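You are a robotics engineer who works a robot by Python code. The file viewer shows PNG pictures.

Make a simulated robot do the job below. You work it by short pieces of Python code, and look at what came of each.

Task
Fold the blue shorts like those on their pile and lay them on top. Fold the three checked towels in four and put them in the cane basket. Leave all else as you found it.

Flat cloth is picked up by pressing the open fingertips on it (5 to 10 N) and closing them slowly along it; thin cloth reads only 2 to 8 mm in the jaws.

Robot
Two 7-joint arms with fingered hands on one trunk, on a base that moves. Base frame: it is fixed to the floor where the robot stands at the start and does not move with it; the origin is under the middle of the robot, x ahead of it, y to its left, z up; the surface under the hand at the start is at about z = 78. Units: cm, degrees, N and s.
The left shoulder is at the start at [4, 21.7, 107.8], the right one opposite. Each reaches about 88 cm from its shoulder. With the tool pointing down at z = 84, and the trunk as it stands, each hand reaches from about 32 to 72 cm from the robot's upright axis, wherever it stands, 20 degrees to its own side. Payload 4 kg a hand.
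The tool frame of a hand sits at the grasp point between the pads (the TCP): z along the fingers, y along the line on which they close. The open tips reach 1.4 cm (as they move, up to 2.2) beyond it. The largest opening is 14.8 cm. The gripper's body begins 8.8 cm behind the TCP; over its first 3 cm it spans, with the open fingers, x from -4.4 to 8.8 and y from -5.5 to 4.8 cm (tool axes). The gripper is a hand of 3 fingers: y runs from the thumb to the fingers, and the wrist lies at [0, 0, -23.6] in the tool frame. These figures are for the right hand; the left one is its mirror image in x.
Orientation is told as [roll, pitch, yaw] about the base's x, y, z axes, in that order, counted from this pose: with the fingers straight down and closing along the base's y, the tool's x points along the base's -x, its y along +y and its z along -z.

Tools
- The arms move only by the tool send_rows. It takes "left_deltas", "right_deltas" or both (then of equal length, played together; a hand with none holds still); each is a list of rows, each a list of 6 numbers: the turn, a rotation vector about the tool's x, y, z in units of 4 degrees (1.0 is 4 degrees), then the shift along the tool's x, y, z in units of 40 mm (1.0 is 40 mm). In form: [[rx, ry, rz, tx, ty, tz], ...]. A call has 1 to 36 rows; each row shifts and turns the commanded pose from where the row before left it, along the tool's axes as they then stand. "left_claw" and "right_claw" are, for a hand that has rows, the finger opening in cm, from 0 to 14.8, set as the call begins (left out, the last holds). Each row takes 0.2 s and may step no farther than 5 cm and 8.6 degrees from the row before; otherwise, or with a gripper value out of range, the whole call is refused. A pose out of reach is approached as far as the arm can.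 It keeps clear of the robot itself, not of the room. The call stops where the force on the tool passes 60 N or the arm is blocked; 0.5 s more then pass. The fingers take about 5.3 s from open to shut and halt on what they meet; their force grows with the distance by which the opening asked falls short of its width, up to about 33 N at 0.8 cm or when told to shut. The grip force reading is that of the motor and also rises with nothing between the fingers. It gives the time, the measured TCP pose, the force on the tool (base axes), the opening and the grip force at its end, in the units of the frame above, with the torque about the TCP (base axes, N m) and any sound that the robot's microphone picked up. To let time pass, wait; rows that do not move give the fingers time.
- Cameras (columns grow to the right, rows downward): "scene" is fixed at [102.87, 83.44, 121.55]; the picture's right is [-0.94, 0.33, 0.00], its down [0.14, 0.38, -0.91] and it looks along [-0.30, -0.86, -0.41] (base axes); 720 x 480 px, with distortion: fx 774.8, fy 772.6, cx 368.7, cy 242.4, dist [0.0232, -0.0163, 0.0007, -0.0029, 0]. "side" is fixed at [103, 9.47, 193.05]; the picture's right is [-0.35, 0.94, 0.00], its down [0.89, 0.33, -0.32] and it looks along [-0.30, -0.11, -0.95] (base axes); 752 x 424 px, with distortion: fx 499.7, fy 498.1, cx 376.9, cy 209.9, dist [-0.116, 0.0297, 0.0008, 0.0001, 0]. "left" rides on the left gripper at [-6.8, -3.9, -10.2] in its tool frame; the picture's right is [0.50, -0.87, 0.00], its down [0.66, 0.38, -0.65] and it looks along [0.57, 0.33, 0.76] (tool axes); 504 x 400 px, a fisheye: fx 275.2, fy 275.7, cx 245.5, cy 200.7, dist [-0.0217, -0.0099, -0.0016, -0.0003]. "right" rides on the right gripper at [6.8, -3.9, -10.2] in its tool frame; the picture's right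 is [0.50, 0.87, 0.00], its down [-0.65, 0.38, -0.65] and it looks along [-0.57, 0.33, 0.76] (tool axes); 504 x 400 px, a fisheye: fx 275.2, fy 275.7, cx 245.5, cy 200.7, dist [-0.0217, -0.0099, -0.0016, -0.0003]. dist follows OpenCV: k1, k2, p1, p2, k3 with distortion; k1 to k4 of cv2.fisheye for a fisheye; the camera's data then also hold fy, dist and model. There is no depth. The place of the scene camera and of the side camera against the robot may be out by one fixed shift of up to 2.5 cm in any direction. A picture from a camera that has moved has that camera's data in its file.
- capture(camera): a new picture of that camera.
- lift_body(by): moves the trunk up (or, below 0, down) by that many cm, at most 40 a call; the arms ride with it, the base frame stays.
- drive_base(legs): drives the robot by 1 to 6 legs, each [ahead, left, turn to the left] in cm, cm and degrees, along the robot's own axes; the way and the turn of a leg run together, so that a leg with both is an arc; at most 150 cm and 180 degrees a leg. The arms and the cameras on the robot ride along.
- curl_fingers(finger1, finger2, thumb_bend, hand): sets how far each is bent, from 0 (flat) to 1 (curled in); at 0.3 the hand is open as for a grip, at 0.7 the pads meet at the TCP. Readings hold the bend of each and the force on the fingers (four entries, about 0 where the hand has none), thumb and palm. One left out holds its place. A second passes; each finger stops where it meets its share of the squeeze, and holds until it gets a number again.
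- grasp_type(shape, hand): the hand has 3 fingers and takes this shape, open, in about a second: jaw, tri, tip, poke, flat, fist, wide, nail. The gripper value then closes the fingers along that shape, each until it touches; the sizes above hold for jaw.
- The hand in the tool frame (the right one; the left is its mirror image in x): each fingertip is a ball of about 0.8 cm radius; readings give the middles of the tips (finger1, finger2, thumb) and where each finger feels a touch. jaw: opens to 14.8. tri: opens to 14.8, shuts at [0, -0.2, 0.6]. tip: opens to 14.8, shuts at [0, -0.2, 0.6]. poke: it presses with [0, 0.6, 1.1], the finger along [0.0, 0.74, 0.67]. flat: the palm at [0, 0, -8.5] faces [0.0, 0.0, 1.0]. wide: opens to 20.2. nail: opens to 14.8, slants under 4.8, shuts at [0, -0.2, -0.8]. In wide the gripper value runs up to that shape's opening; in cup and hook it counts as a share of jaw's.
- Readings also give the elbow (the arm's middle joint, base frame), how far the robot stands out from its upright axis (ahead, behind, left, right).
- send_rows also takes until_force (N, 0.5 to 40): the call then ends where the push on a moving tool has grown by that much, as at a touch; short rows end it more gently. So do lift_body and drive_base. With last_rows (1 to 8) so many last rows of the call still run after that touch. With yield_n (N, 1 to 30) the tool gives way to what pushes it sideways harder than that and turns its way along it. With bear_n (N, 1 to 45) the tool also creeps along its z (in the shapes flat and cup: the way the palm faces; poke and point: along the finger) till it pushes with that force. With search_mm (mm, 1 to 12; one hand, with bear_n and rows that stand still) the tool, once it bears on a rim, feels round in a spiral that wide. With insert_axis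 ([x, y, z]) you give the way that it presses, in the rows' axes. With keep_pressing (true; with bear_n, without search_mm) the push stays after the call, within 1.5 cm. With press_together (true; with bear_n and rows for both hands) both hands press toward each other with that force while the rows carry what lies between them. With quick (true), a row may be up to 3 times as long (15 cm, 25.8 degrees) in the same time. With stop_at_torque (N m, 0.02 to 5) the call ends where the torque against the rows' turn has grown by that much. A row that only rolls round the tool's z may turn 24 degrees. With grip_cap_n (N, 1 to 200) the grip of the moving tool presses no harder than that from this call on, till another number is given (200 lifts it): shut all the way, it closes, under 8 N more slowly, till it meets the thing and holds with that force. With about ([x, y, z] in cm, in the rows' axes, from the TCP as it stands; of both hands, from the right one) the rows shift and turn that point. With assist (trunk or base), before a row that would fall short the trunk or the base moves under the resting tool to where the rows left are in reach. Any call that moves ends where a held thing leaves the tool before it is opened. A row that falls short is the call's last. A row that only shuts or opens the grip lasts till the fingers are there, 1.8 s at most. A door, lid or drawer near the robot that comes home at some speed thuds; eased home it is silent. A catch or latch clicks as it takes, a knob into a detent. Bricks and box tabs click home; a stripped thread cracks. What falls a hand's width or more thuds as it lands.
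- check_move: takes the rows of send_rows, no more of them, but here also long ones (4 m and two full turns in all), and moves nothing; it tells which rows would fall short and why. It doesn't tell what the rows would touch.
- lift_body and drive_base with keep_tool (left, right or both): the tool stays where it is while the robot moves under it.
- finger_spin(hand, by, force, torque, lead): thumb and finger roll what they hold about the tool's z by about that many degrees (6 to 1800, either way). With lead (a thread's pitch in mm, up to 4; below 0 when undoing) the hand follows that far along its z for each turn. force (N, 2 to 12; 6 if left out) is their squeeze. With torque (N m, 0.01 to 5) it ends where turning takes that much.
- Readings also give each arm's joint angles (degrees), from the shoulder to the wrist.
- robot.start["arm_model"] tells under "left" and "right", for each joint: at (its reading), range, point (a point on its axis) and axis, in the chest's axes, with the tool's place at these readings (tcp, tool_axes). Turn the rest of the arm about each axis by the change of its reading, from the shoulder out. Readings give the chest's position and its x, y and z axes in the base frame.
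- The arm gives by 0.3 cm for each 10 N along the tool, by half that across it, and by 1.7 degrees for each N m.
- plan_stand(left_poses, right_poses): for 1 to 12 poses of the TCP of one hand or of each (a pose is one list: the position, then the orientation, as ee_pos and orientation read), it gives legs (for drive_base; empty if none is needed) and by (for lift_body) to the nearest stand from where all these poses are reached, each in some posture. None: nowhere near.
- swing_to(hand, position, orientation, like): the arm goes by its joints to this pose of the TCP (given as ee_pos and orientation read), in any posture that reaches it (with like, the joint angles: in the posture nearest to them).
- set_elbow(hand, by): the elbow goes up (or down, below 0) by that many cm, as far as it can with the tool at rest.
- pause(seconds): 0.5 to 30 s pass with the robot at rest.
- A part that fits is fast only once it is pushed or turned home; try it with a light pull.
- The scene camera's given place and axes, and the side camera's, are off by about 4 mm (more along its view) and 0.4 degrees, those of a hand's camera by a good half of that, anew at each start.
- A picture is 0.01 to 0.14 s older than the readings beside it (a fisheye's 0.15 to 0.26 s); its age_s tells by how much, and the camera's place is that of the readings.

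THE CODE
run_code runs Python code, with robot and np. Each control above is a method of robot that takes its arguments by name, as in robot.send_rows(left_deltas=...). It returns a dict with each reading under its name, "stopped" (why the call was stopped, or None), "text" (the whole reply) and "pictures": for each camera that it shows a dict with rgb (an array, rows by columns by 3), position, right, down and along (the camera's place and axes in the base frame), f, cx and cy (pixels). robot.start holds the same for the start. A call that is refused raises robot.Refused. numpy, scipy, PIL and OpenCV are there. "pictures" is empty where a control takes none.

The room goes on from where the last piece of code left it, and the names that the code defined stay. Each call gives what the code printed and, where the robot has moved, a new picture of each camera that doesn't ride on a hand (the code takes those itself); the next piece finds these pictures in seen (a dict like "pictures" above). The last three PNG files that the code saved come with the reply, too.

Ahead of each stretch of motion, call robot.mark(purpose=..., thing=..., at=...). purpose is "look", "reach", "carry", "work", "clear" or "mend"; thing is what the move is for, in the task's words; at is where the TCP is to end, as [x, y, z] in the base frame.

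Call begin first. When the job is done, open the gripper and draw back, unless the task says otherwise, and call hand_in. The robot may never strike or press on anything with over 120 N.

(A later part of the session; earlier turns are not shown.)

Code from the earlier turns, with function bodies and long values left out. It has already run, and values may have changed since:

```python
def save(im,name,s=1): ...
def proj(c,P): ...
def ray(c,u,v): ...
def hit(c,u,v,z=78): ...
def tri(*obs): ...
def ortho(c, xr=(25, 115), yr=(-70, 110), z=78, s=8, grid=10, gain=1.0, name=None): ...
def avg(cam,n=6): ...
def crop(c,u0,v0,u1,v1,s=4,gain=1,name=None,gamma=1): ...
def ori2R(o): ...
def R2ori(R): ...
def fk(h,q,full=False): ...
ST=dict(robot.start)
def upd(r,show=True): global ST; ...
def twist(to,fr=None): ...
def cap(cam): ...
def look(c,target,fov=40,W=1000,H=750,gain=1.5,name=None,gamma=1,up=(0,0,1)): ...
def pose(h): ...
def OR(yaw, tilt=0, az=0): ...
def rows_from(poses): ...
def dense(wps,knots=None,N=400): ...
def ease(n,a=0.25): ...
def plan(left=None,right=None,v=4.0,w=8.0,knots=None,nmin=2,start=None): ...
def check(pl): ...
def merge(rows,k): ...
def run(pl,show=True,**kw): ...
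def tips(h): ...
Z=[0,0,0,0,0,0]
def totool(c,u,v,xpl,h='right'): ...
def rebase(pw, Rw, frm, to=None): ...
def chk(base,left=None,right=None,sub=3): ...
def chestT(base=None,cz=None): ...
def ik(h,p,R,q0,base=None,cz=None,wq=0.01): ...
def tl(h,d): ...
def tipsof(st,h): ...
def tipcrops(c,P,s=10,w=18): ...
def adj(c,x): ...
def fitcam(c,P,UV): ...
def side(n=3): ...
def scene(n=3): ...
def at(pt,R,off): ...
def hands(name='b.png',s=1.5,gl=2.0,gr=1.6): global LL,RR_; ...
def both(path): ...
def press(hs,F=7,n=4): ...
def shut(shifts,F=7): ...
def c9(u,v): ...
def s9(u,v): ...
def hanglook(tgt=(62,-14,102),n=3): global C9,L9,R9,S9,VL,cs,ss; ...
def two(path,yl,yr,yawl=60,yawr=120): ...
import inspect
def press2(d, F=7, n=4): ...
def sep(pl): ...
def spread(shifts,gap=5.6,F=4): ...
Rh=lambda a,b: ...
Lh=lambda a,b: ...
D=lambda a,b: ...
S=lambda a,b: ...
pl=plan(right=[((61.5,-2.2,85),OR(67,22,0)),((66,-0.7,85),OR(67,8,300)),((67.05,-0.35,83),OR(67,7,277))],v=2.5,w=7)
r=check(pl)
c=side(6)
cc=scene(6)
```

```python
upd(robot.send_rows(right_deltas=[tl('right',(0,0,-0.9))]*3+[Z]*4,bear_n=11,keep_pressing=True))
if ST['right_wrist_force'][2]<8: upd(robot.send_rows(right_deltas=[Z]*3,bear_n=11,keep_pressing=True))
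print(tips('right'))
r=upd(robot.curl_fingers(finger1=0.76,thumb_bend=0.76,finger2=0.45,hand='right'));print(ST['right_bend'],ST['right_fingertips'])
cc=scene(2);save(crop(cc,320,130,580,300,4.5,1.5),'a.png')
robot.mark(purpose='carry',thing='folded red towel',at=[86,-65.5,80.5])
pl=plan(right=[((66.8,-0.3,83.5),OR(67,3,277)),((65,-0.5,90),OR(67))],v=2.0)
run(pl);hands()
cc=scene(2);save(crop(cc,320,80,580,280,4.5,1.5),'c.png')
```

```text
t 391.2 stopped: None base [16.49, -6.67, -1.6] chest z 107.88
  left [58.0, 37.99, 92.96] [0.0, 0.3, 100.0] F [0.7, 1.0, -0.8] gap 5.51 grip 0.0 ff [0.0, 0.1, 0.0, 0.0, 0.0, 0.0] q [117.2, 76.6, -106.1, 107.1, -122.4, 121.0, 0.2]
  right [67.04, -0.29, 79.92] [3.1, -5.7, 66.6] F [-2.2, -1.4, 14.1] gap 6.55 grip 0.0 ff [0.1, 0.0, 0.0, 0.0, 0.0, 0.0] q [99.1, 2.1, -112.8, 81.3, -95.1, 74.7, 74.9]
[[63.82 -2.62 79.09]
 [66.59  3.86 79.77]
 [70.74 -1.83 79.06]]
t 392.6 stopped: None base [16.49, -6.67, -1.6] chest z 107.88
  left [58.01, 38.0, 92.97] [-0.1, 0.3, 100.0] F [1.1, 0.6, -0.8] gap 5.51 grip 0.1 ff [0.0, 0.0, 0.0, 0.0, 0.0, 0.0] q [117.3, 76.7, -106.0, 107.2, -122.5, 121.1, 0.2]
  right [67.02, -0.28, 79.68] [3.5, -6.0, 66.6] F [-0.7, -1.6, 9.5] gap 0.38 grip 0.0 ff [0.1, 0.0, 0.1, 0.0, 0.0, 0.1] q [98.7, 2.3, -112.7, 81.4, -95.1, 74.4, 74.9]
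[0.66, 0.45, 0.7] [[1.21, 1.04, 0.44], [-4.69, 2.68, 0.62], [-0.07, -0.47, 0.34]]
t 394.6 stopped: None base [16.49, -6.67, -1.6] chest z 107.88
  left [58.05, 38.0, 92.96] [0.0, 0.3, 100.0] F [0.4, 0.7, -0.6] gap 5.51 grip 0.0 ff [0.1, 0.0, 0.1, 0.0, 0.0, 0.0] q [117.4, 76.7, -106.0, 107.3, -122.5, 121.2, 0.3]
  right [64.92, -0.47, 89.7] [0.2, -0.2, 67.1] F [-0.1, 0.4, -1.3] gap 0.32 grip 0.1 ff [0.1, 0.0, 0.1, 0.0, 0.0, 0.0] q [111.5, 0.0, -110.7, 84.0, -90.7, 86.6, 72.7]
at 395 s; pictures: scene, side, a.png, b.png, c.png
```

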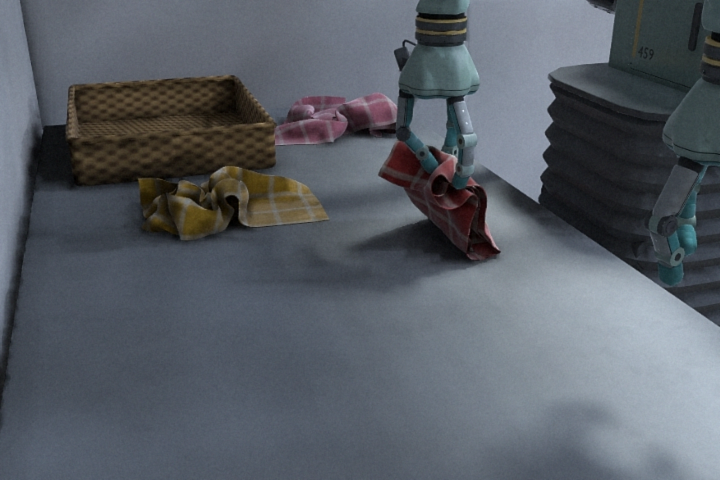

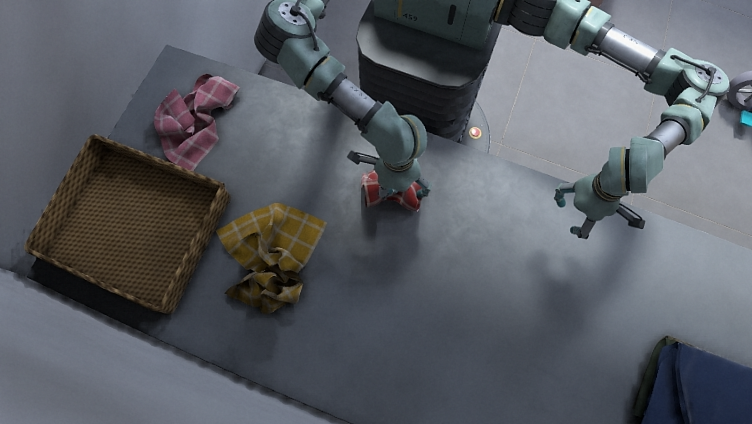

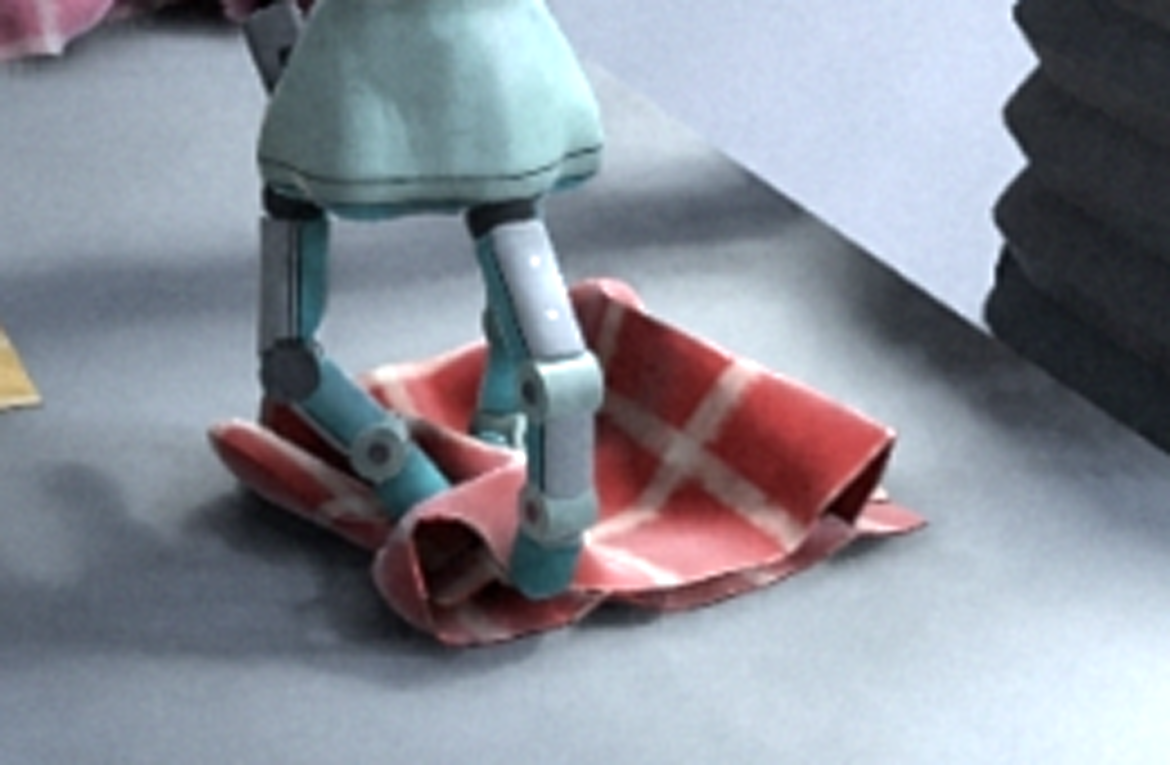

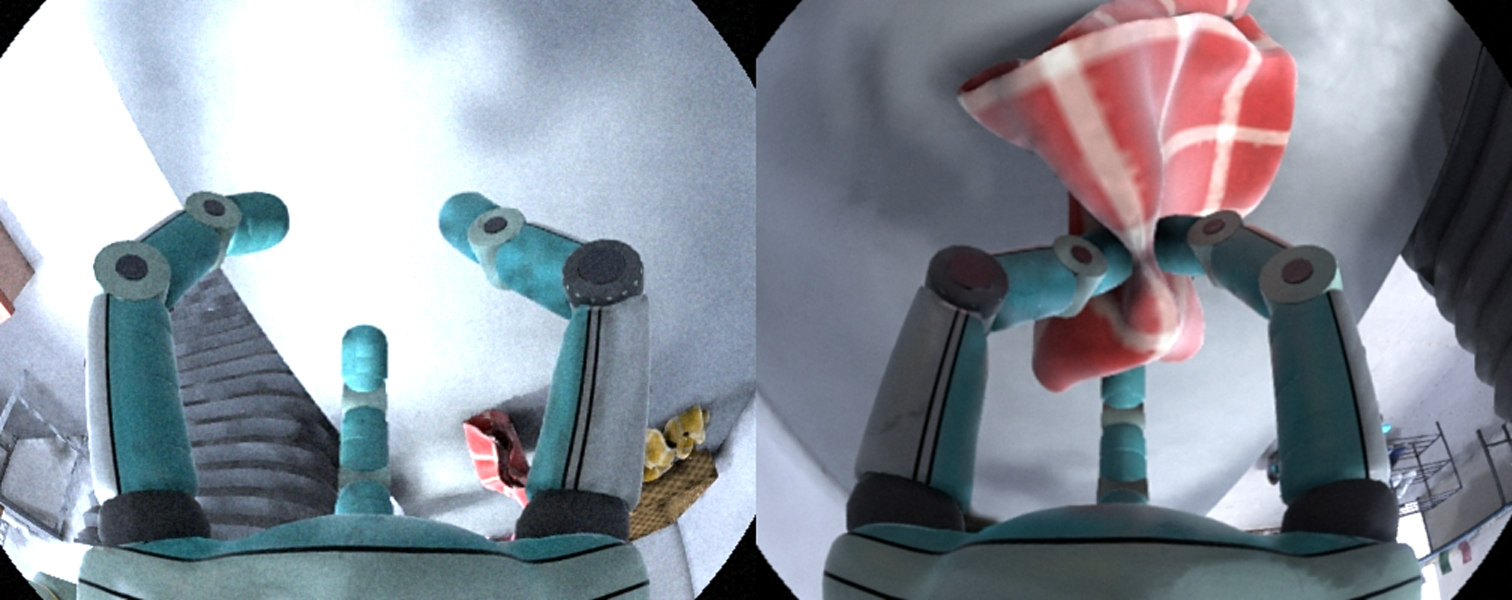

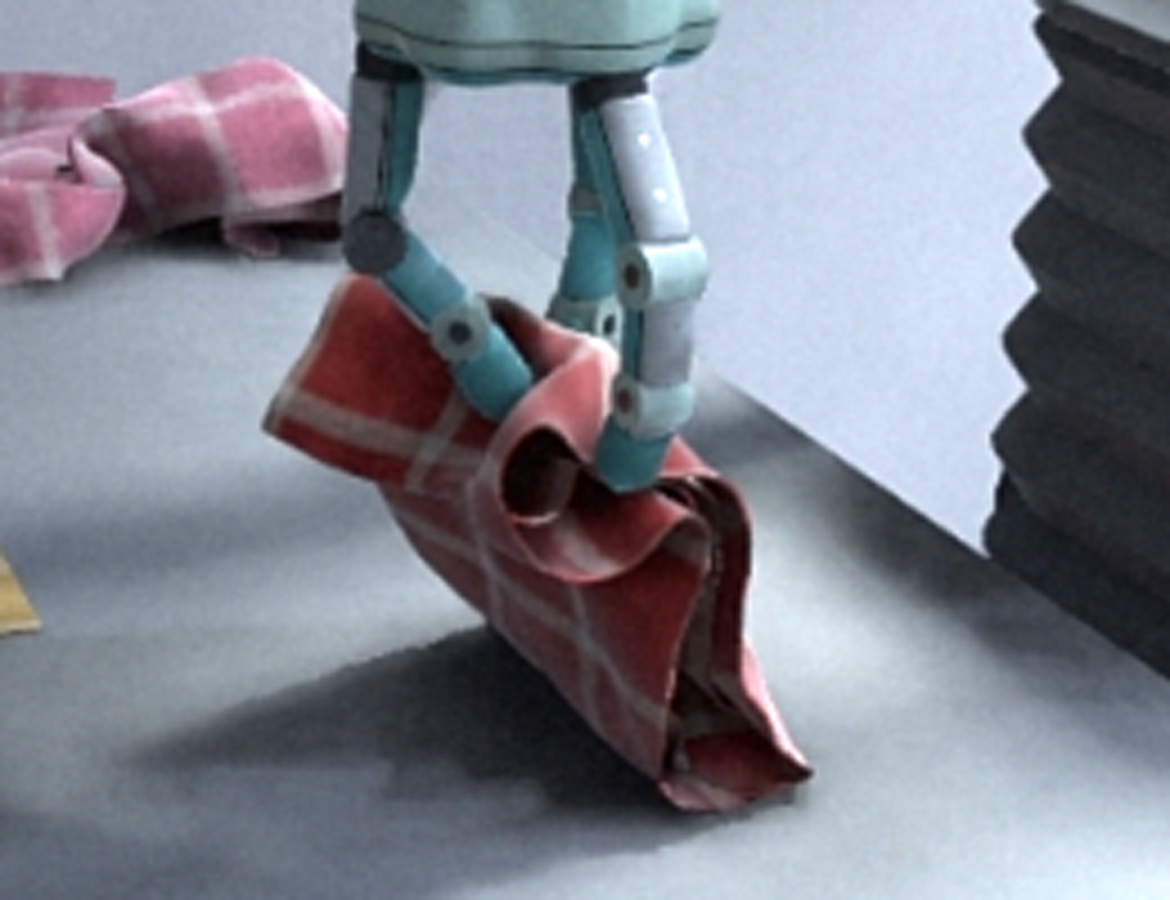

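```python
B=(19.8,-36,0)
lift=[((63.5,-4,98),OR(100)),((62,-14,104),OR(240))]
yb=-65.6
into=[((85,-58,104),OR(240,18,180)),((101.5,yb,101),OR(240,42,180)),((101.5,yb,94),OR(240,42,180)),((97,yb,90.5),OR(240,32,180)),((91.5,yb,85.5),OR(240,18,180)),((88,yb,81),OR(240,8,180)),((85.5,yb,80.4),OR(240,0,180))]
wp=lift+[rebase(p,R,B) for p,R in into]
r=chk(None,right=wp,sub=3)
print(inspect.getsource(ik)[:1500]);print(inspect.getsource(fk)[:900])
```

```text
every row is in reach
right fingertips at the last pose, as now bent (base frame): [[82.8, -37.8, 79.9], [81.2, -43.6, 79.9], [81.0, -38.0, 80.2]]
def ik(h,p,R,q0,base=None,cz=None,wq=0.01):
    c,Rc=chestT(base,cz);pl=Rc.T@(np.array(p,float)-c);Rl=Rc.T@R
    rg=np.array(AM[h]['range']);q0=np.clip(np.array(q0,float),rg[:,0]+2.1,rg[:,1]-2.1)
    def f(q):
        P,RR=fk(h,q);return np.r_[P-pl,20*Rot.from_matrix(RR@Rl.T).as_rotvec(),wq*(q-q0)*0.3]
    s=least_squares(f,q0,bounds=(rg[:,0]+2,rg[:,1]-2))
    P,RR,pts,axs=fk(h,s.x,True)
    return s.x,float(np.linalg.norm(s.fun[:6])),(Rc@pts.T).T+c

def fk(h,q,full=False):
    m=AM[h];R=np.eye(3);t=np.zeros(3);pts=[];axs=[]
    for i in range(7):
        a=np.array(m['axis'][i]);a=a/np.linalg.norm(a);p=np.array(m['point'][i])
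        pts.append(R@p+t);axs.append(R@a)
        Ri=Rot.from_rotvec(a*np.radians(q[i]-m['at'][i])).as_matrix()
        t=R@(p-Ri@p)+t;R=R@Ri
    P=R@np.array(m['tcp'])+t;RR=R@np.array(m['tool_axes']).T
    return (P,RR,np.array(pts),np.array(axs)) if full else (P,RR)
at 395 s; pictures: scene, side
```

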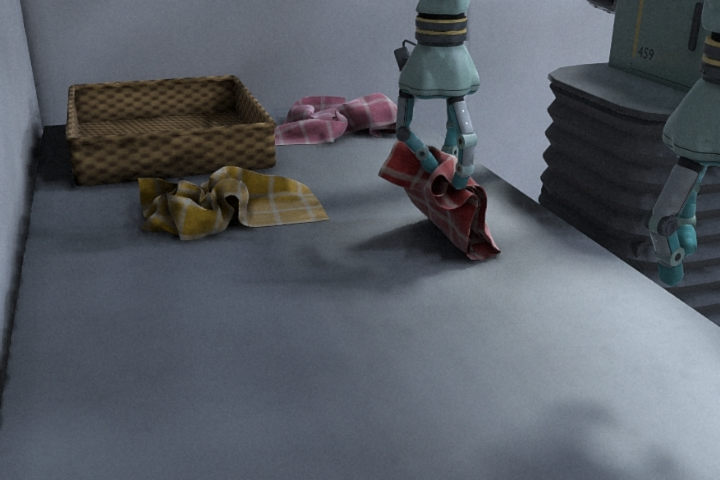

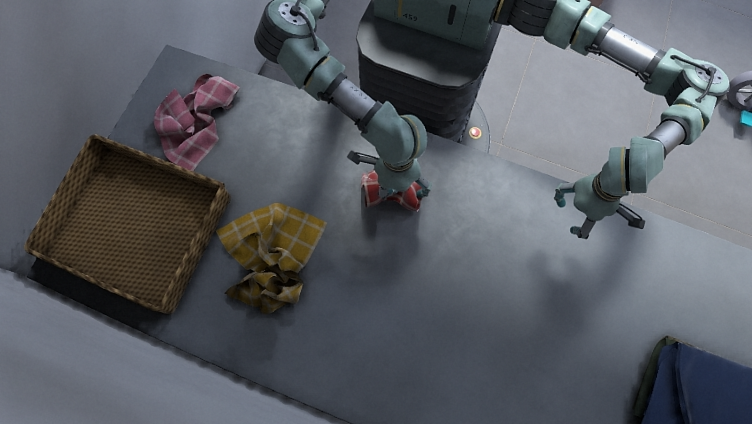

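```python
pl=plan(right=[((64.5,-2,97),OR(90)),((65,-11,103.5),OR(165)),((70,-24,104.5),OR(238,8,180))],v=3.0,w=8.4,knots=[0,1,3,5])
r=check(pl)
if 'every row' in r['text']:
    run(pl);print(ST['right_elbow'],ST['stands out'])
    tw=twist(B);print(tw)
    r=upd(robot.drive_base(legs=[tw]));print(ST['right_elbow'],ST['stands out'])
    hands()
    cc=scene(2);c=side(2)
    save(np.hstack([crop(cc,150,0,400,200,4,1.6),crop(c,100,20,300,220,4,1.5)]),'c.png')
```

```text
28 rows: every row is in reach
right fingertips at the last pose, as now bent (base frame): [[71.4, -23.7, 104.1], [69.8, -29.5, 103.9], [69.6, -23.9, 104.2]]
t 400.9 stopped: None base [16.49, -6.67, -1.6] chest z 107.88
  left [58.04, 38.01, 92.95] [0.0, 0.3, 100.0] F [0.3, 0.1, -0.5] gap 5.51 grip 0.0 ff [0.1, 0.0, 0.0, 0.0, 0.1, 0.0] q [117.3, 76.8, -106.1, 107.2, -122.5, 121.1, 0.1]
  right [69.96, -24.05, 104.52] [7.1, 4.5, -121.8] F [-0.5, 1.3, 0.4] gap 0.32 grip 0.0 ff [0.0, 0.0, 0.0, 0.0, 0.0, 0.0] q [128.5, 29.7, -114.0, 90.4, -94.2, 98.8, -126.1]
[46.7, -44.4, 127.6] [58.0, 28.0, 64.0, 45.0]
[3.7193089523782112, -29.281877645130844, 1.6]
t 403.8 stopped: None base [20.52, -35.46, 0.1] chest z 107.88
  left [60.21, 9.79, 92.96] [0.0, 0.1, 101.5] F [0.8, 0.1, 0.1] gap 5.51 grip 0.0 ff [0.1, 0.1, 0.0, 0.0, 0.0, 0.0] q [117.4, 76.7, -106.1, 107.3, -122.7, 121.3, 0.1]
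  right [73.66, -51.95, 104.53] [7.0, 4.2, -120.4] F [-0.3, 0.7, 0.2] gap 0.32 grip 0.1 ff [0.0, 0.0, 0.0, 0.0, 0.0, 0.1] q [128.5, 29.5, -114.2, 90.2, -94.2, 99.1, -126.3]
[51.0, -72.8, 127.6] [58.0, 28.0, 64.0, 45.0]
at 405 s; pictures: scene, side, b.png, c.png
```

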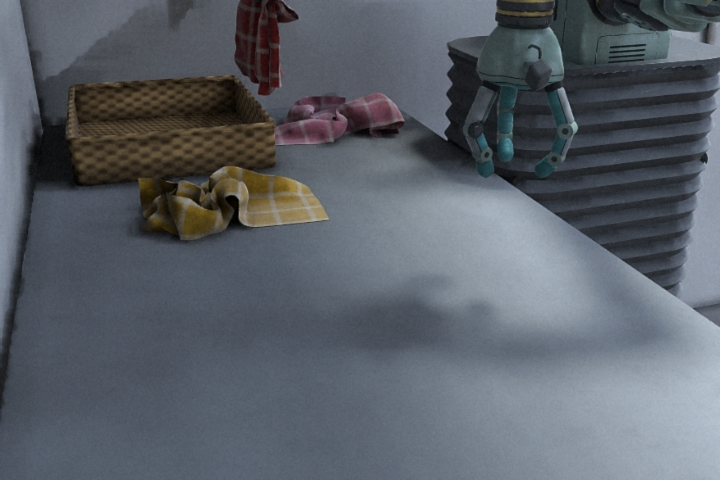

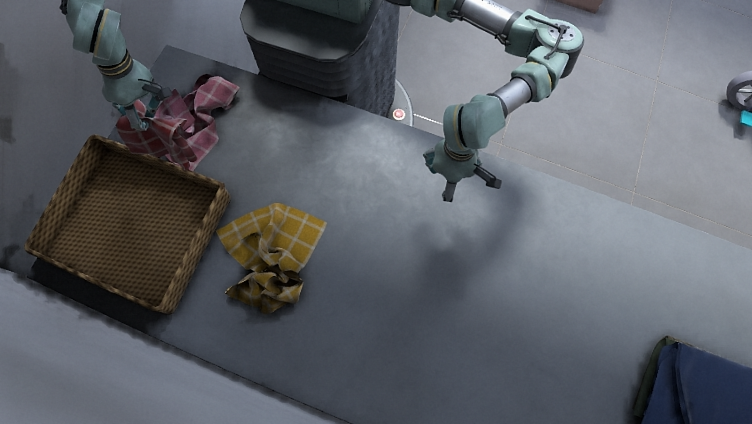

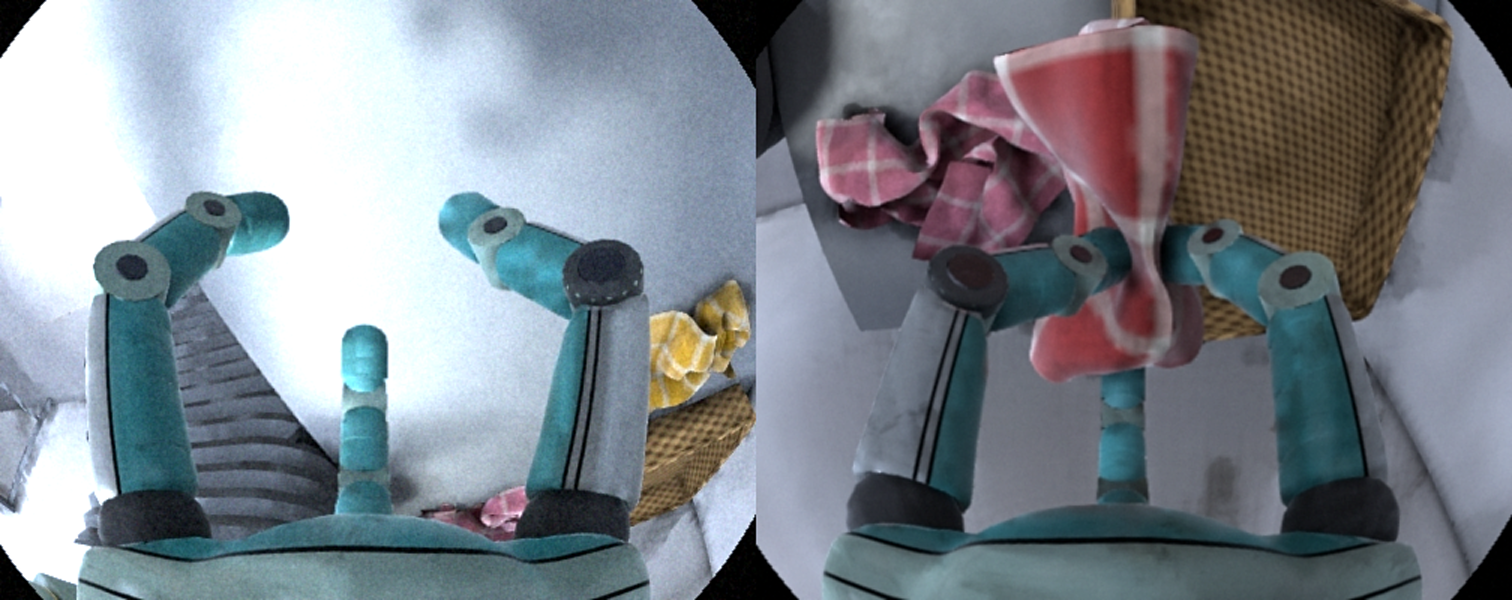

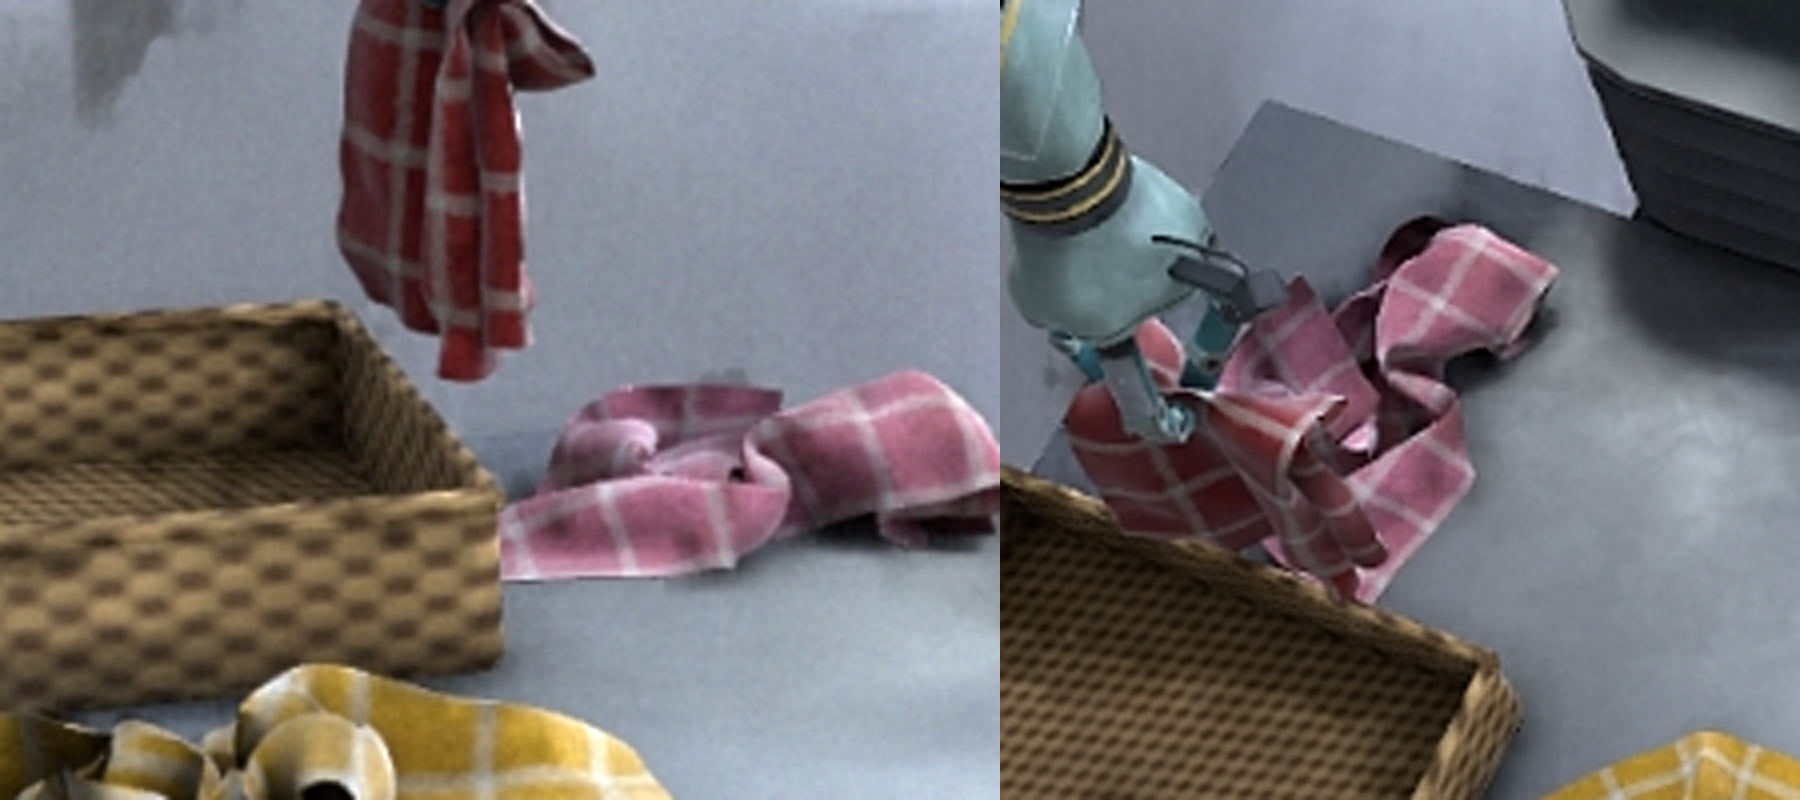

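```python
yb=-65.3
wp=[((87,-56,104.5),OR(240,22,180)),((97.5,-63.5,102),OR(240,36,180)),((99.5,yb,96.5),OR(240,37,180))]
def elbows(h,wp):
    q=np.array(ST[h+'_joint angles'])
    for p,R in wp:
        q,e,pts=ik(h,p,R,q);print(np.round(p,1),'err %.2f'%e,'elbow',pts[3].round(1))
elbows('right',wp)
pl=plan(right=wp,v=2.8,w=6)
r=check(pl)
if 'every row' in r['text']:
    run(pl);print(ST['right_elbow'],ST['stands out']);hands()
    cc=scene(2);c=side(2)
    save(np.hstack([crop(cc,30,0,280,200,4,1.8),crop(c,10,110,240,310,4,1.6)]),'c.png')
```

```text
[ 87.  -56.  104.5] err 0.00 elbow [ 54.5 -70.7 124.5]
[ 97.5 -63.5 102. ] err 0.00 elbow [ 56.8 -71.  118.9]
[ 99.5 -65.3  96.5] err 0.00 elbow [ 57.9 -70.8 115.1]
17 rows: every row is in reach
right fingertips at the last pose, as now bent (base frame): [[101.0, -65.2, 97.0], [99.8, -70.8, 96.0], [99.4, -65.2, 96.0]]
t 409.5 stopped: None base [20.52, -35.45, 0.1] chest z 107.88
  left [60.22, 9.75, 92.98] [0.0, 0.1, 101.5] F [0.6, 0.5, 0.2] gap 5.51 grip 0.0 ff [0.0, 0.0, 0.0, 0.0, 0.0, 0.0] q [117.4, 76.8, -106.1, 107.4, -122.7, 121.3, 0.1]
  right [99.54, -65.32, 96.49] [33.3, 17.7, -114.6] F [-0.1, 0.9, 0.4] gap 0.32 grip 0.0 ff [0.0, 0.1, 0.0, 0.0, 0.1, 0.0] q [103.9, 26.9, -109.4, 46.9, -102.2, 62.9, -144.8]
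[57.4, -71.2, 115.1] [82.0, 28.0, 64.0, 43.0]
at 410 s; pictures: scene, side, b.png, c.png
```

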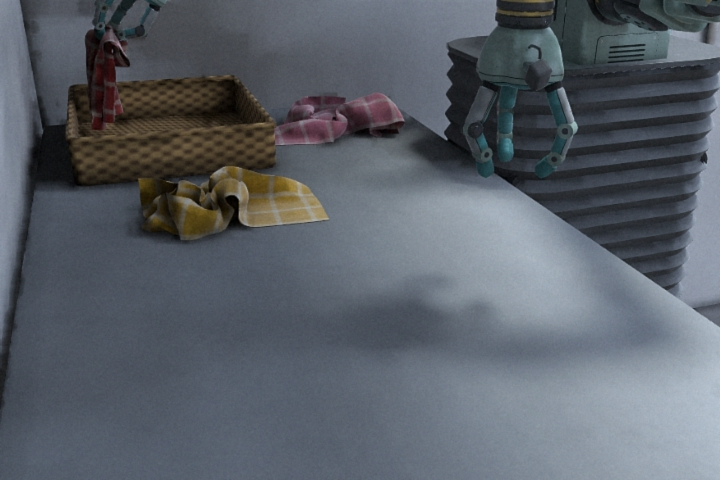

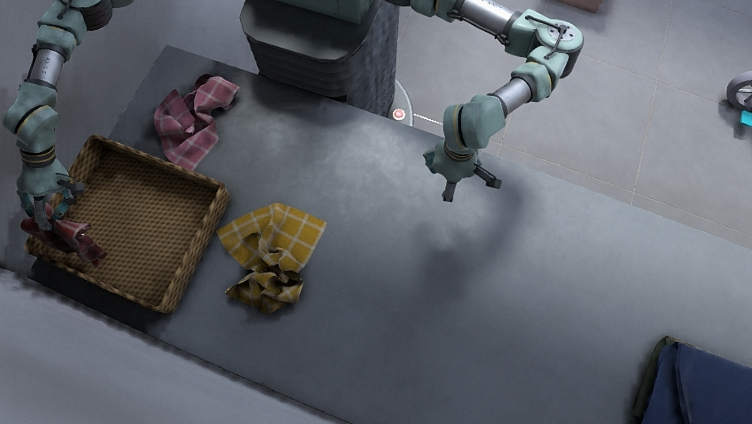

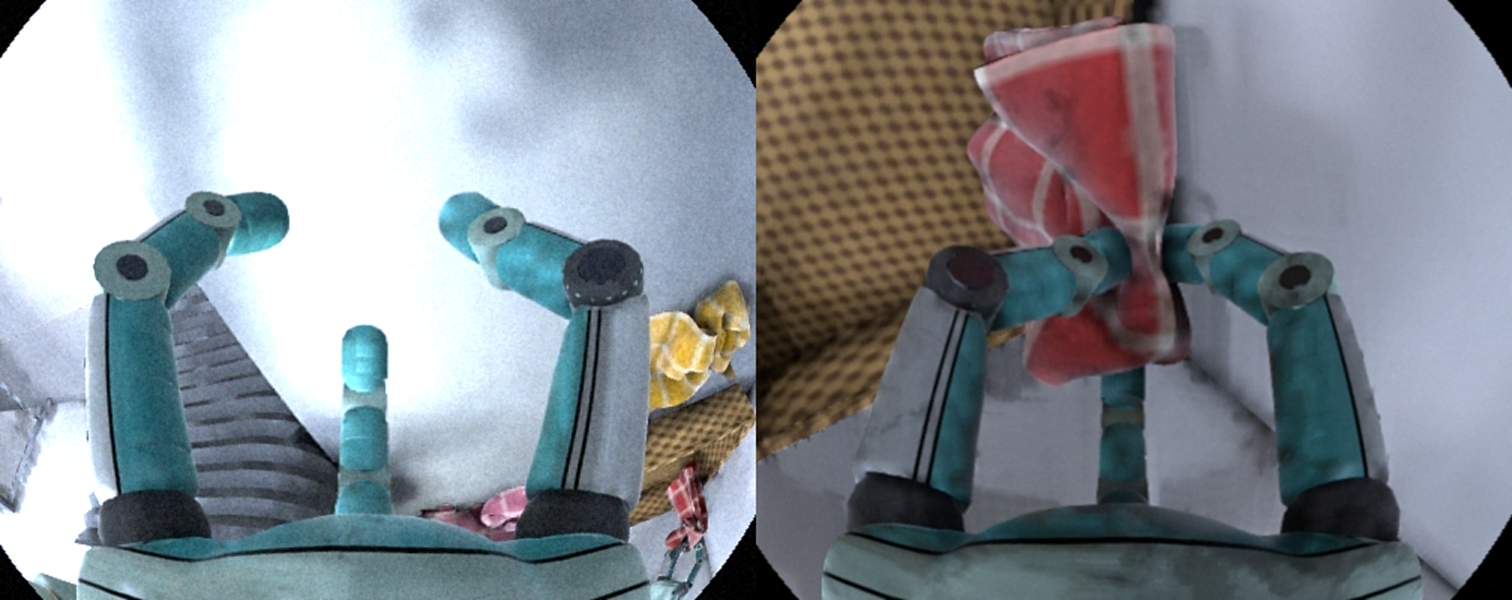

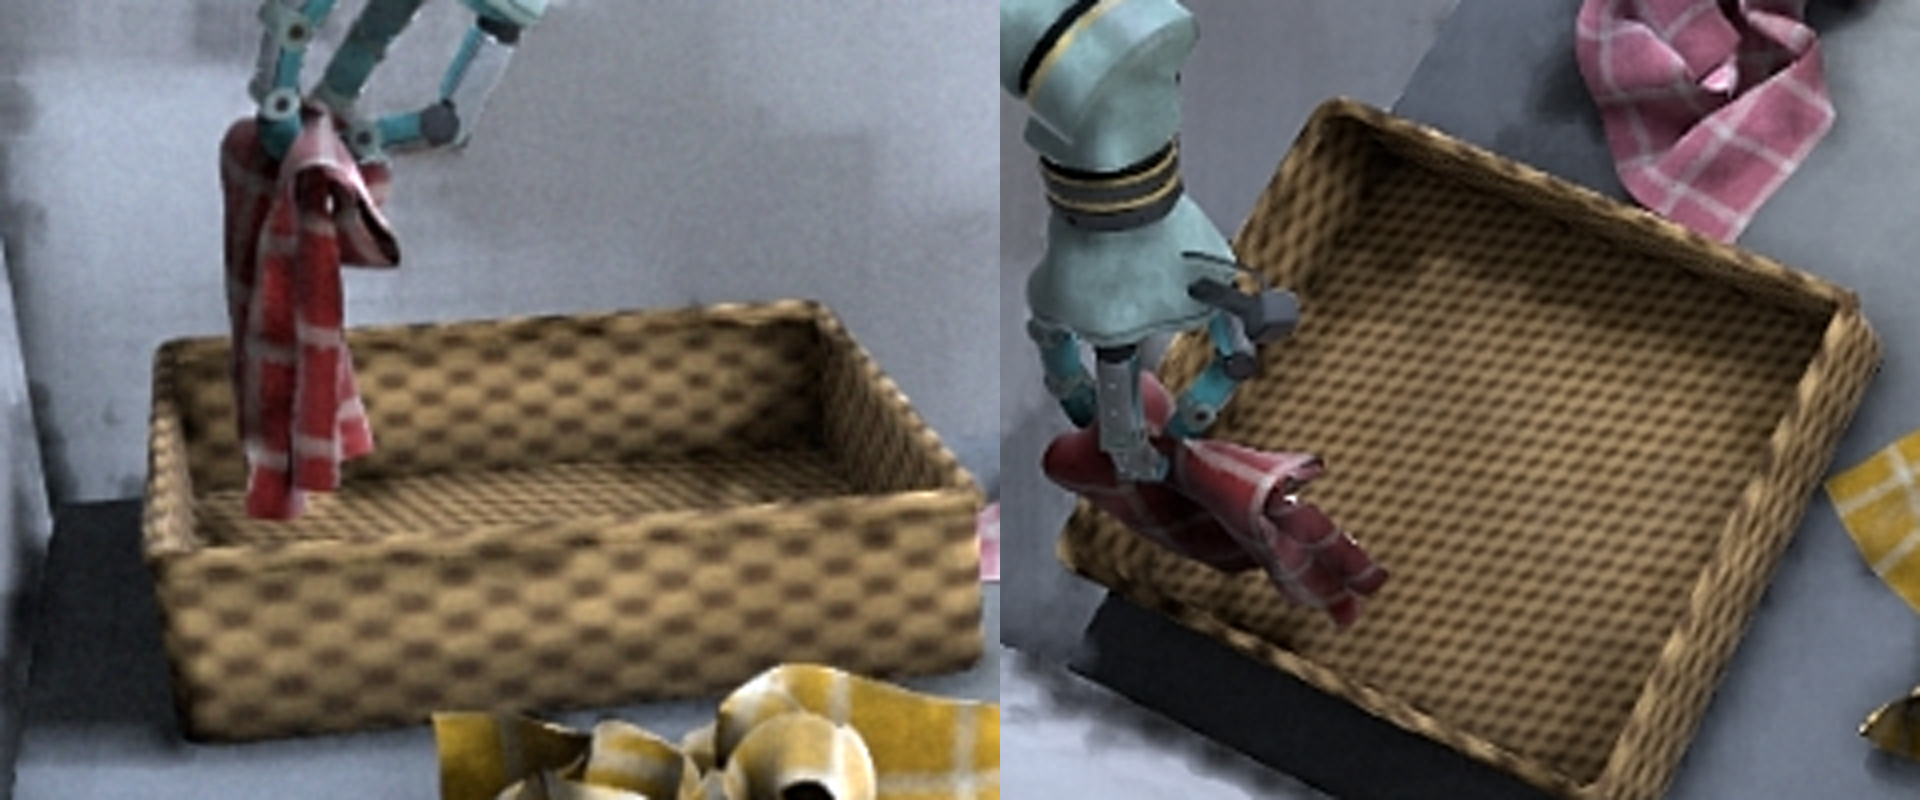

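```python
print(pose('right'), pose('left'))
```

```text
(array([ 99.54, -65.32,  96.49]), array([[ 0.4 ,  0.69,  0.6 ],
       [ 0.87, -0.5 ,  0.  ],
       [ 0.3 ,  0.52, -0.8 ]])) (array([60.22,  9.75, 92.98]), array([[ 0.2 , -0.98,  0.  ],
       [-0.98, -0.2 , -0.  ],
       [ 0.  ,  0.  , -1.  ]]))
at 410 s; pictures: none, as the robot has not moved
```

```python
S=side();C=scene()
save(S['rgb'],'a.png',1.6);save(C['rgb'],'c.png',1.6);hands()
print({k:ST[k] for k in ST if 'right' in k})
```

```text
{'right_ee_pos': [99.54, -65.32, 96.49], 'right_orientation': [33.3, 17.7, -114.6], 'right_wrist_force': [-0.1, 0.9, 0.4], 'right_wrist_torque': [-0.09, 0.08, -0.1], 'right_finger_gap': 0.32, 'right_finger_force': 0.0, 'right_shape': 'fingers', 'right_bend': [0.67, 0.45, 0.7], 'right_finger forces': [0.0, 0.1, 0.0, 0.0, 0.1, 0.0], 'right_fingertips': [[0.9, 1.25, 0.6], [-4.69, 2.68, 0.62], [-0.07, -0.47, 0.34]], 'right_joint angles': [103.9, 26.9, -109.4, 46.9, -102.2, 62.9, -144.8], 'right_elbow': [57.4, -71.2, 115.1], "right joints allow a turn about the tool's z of": [330.0, -20.0], 'stopped in row 13 (right hand)': "the force on the tool changed by as much as was asked; the commanded pose now lies on the row's line, as far along as the tool got", 'right_mean force': [-0.71, -1.04, 10.58], 'right_still pressing with': 11, 'right_touch': [[3.22, 1.67, 1.44], None, None]}
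at 410 s; pictures: a.png, c.png, b.png
```

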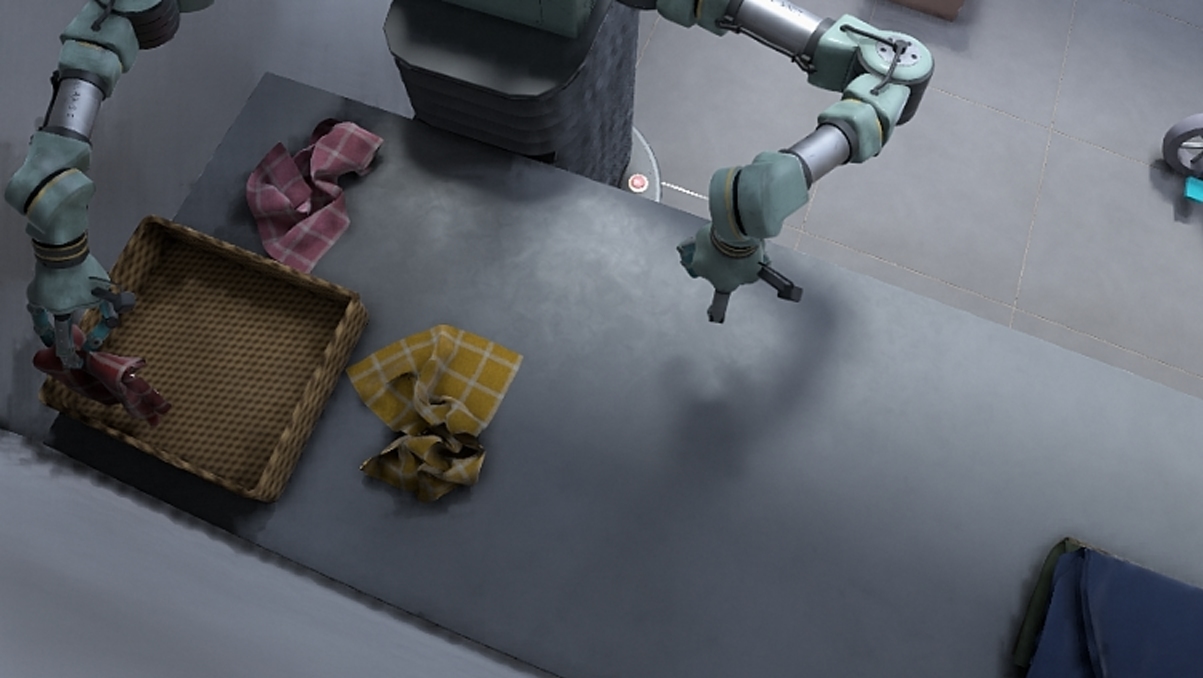

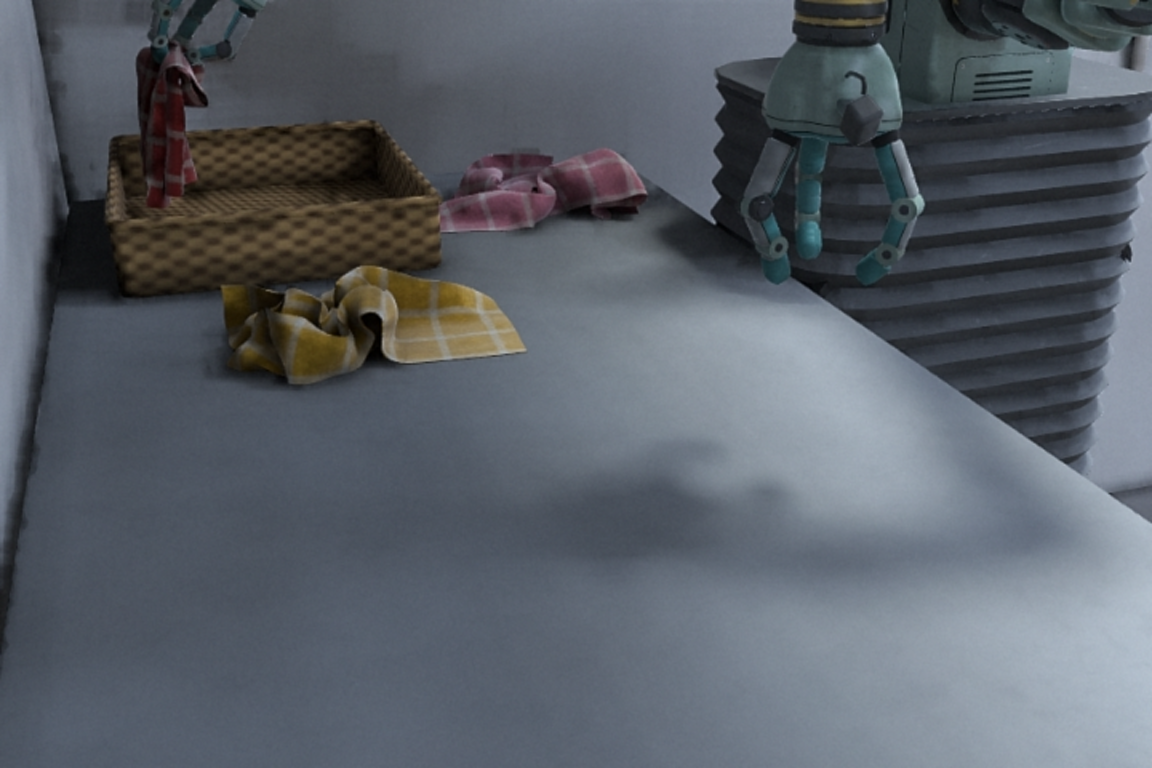

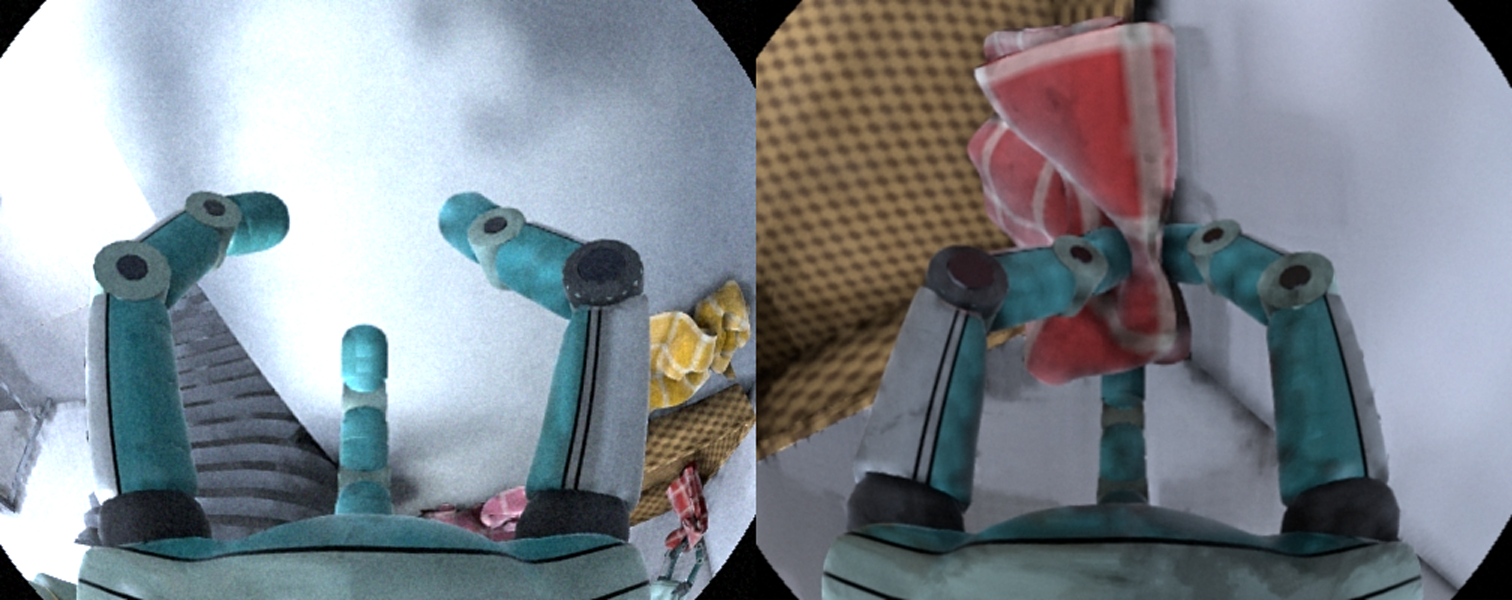

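```python
yb=-65.3
wp=[((100.5,yb,94),OR(240,40,180)),((97,yb,90.5),OR(240,32,180)),((91.8,yb,85.8),OR(240,18,180)),((88.3,yb,82.3),OR(240,8,180))]
pl=plan(right=wp,v=1.6,w=4)
r=check(pl);elbows('right',wp)
if 'every row' in r['text']:
    robot.mark(purpose='carry',thing='red checked towel',at=[88.3,yb,82.3])
    run(pl)
    S=side();C=scene();hands()
    ortho(S,(70,115),(-85,-30),z=79,s=16,grid=5,gain=1.8,name='a.png')
    crop(C,50,0,330,200,4,1.8,'c.png')
```

```text
19 rows: every row is in reach
right fingertips at the last pose, as now bent (base frame): [[89.7, -65.2, 81.9], [88.2, -70.8, 81.7], [87.9, -65.1, 82.0]]
[100.5 -65.3  94. ] err 0.00 elbow [ 58.1 -71.3 113.1]
[ 97.  -65.3  90.5] err 0.00 elbow [ 57.6 -72.4 113. ]
[ 91.8 -65.3  85.8] err 0.00 elbow [ 57.8 -72.3 112.2]
[ 88.3 -65.3  82.3] err 0.00 elbow [ 58.3 -71.5 110.9]
t 414.2 stopped: None base [20.52, -35.45, 0.1] chest z 107.88
  left [60.22, 9.74, 92.98] [0.0, 0.1, 101.4] F [0.4, 0.6, -0.1] gap 5.51 grip 0.0 ff [0.0, 0.0, 0.0, 0.0, 0.0, 0.0] q [117.4, 76.8, -106.1, 107.4, -122.7, 121.3, 0.1]
  right [88.18, -65.27, 82.39] [6.9, 3.8, -119.7] F [-0.3, -0.1, 0.2] gap 0.32 grip 0.1 ff [0.0, 0.0, 0.1, 0.1, 0.1, 0.0] q [97.9, 27.6, -116.5, 51.0, -96.4, 82.3, -153.3]
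at 414 s; pictures: scene, side, b.png, a.png, c.png
```

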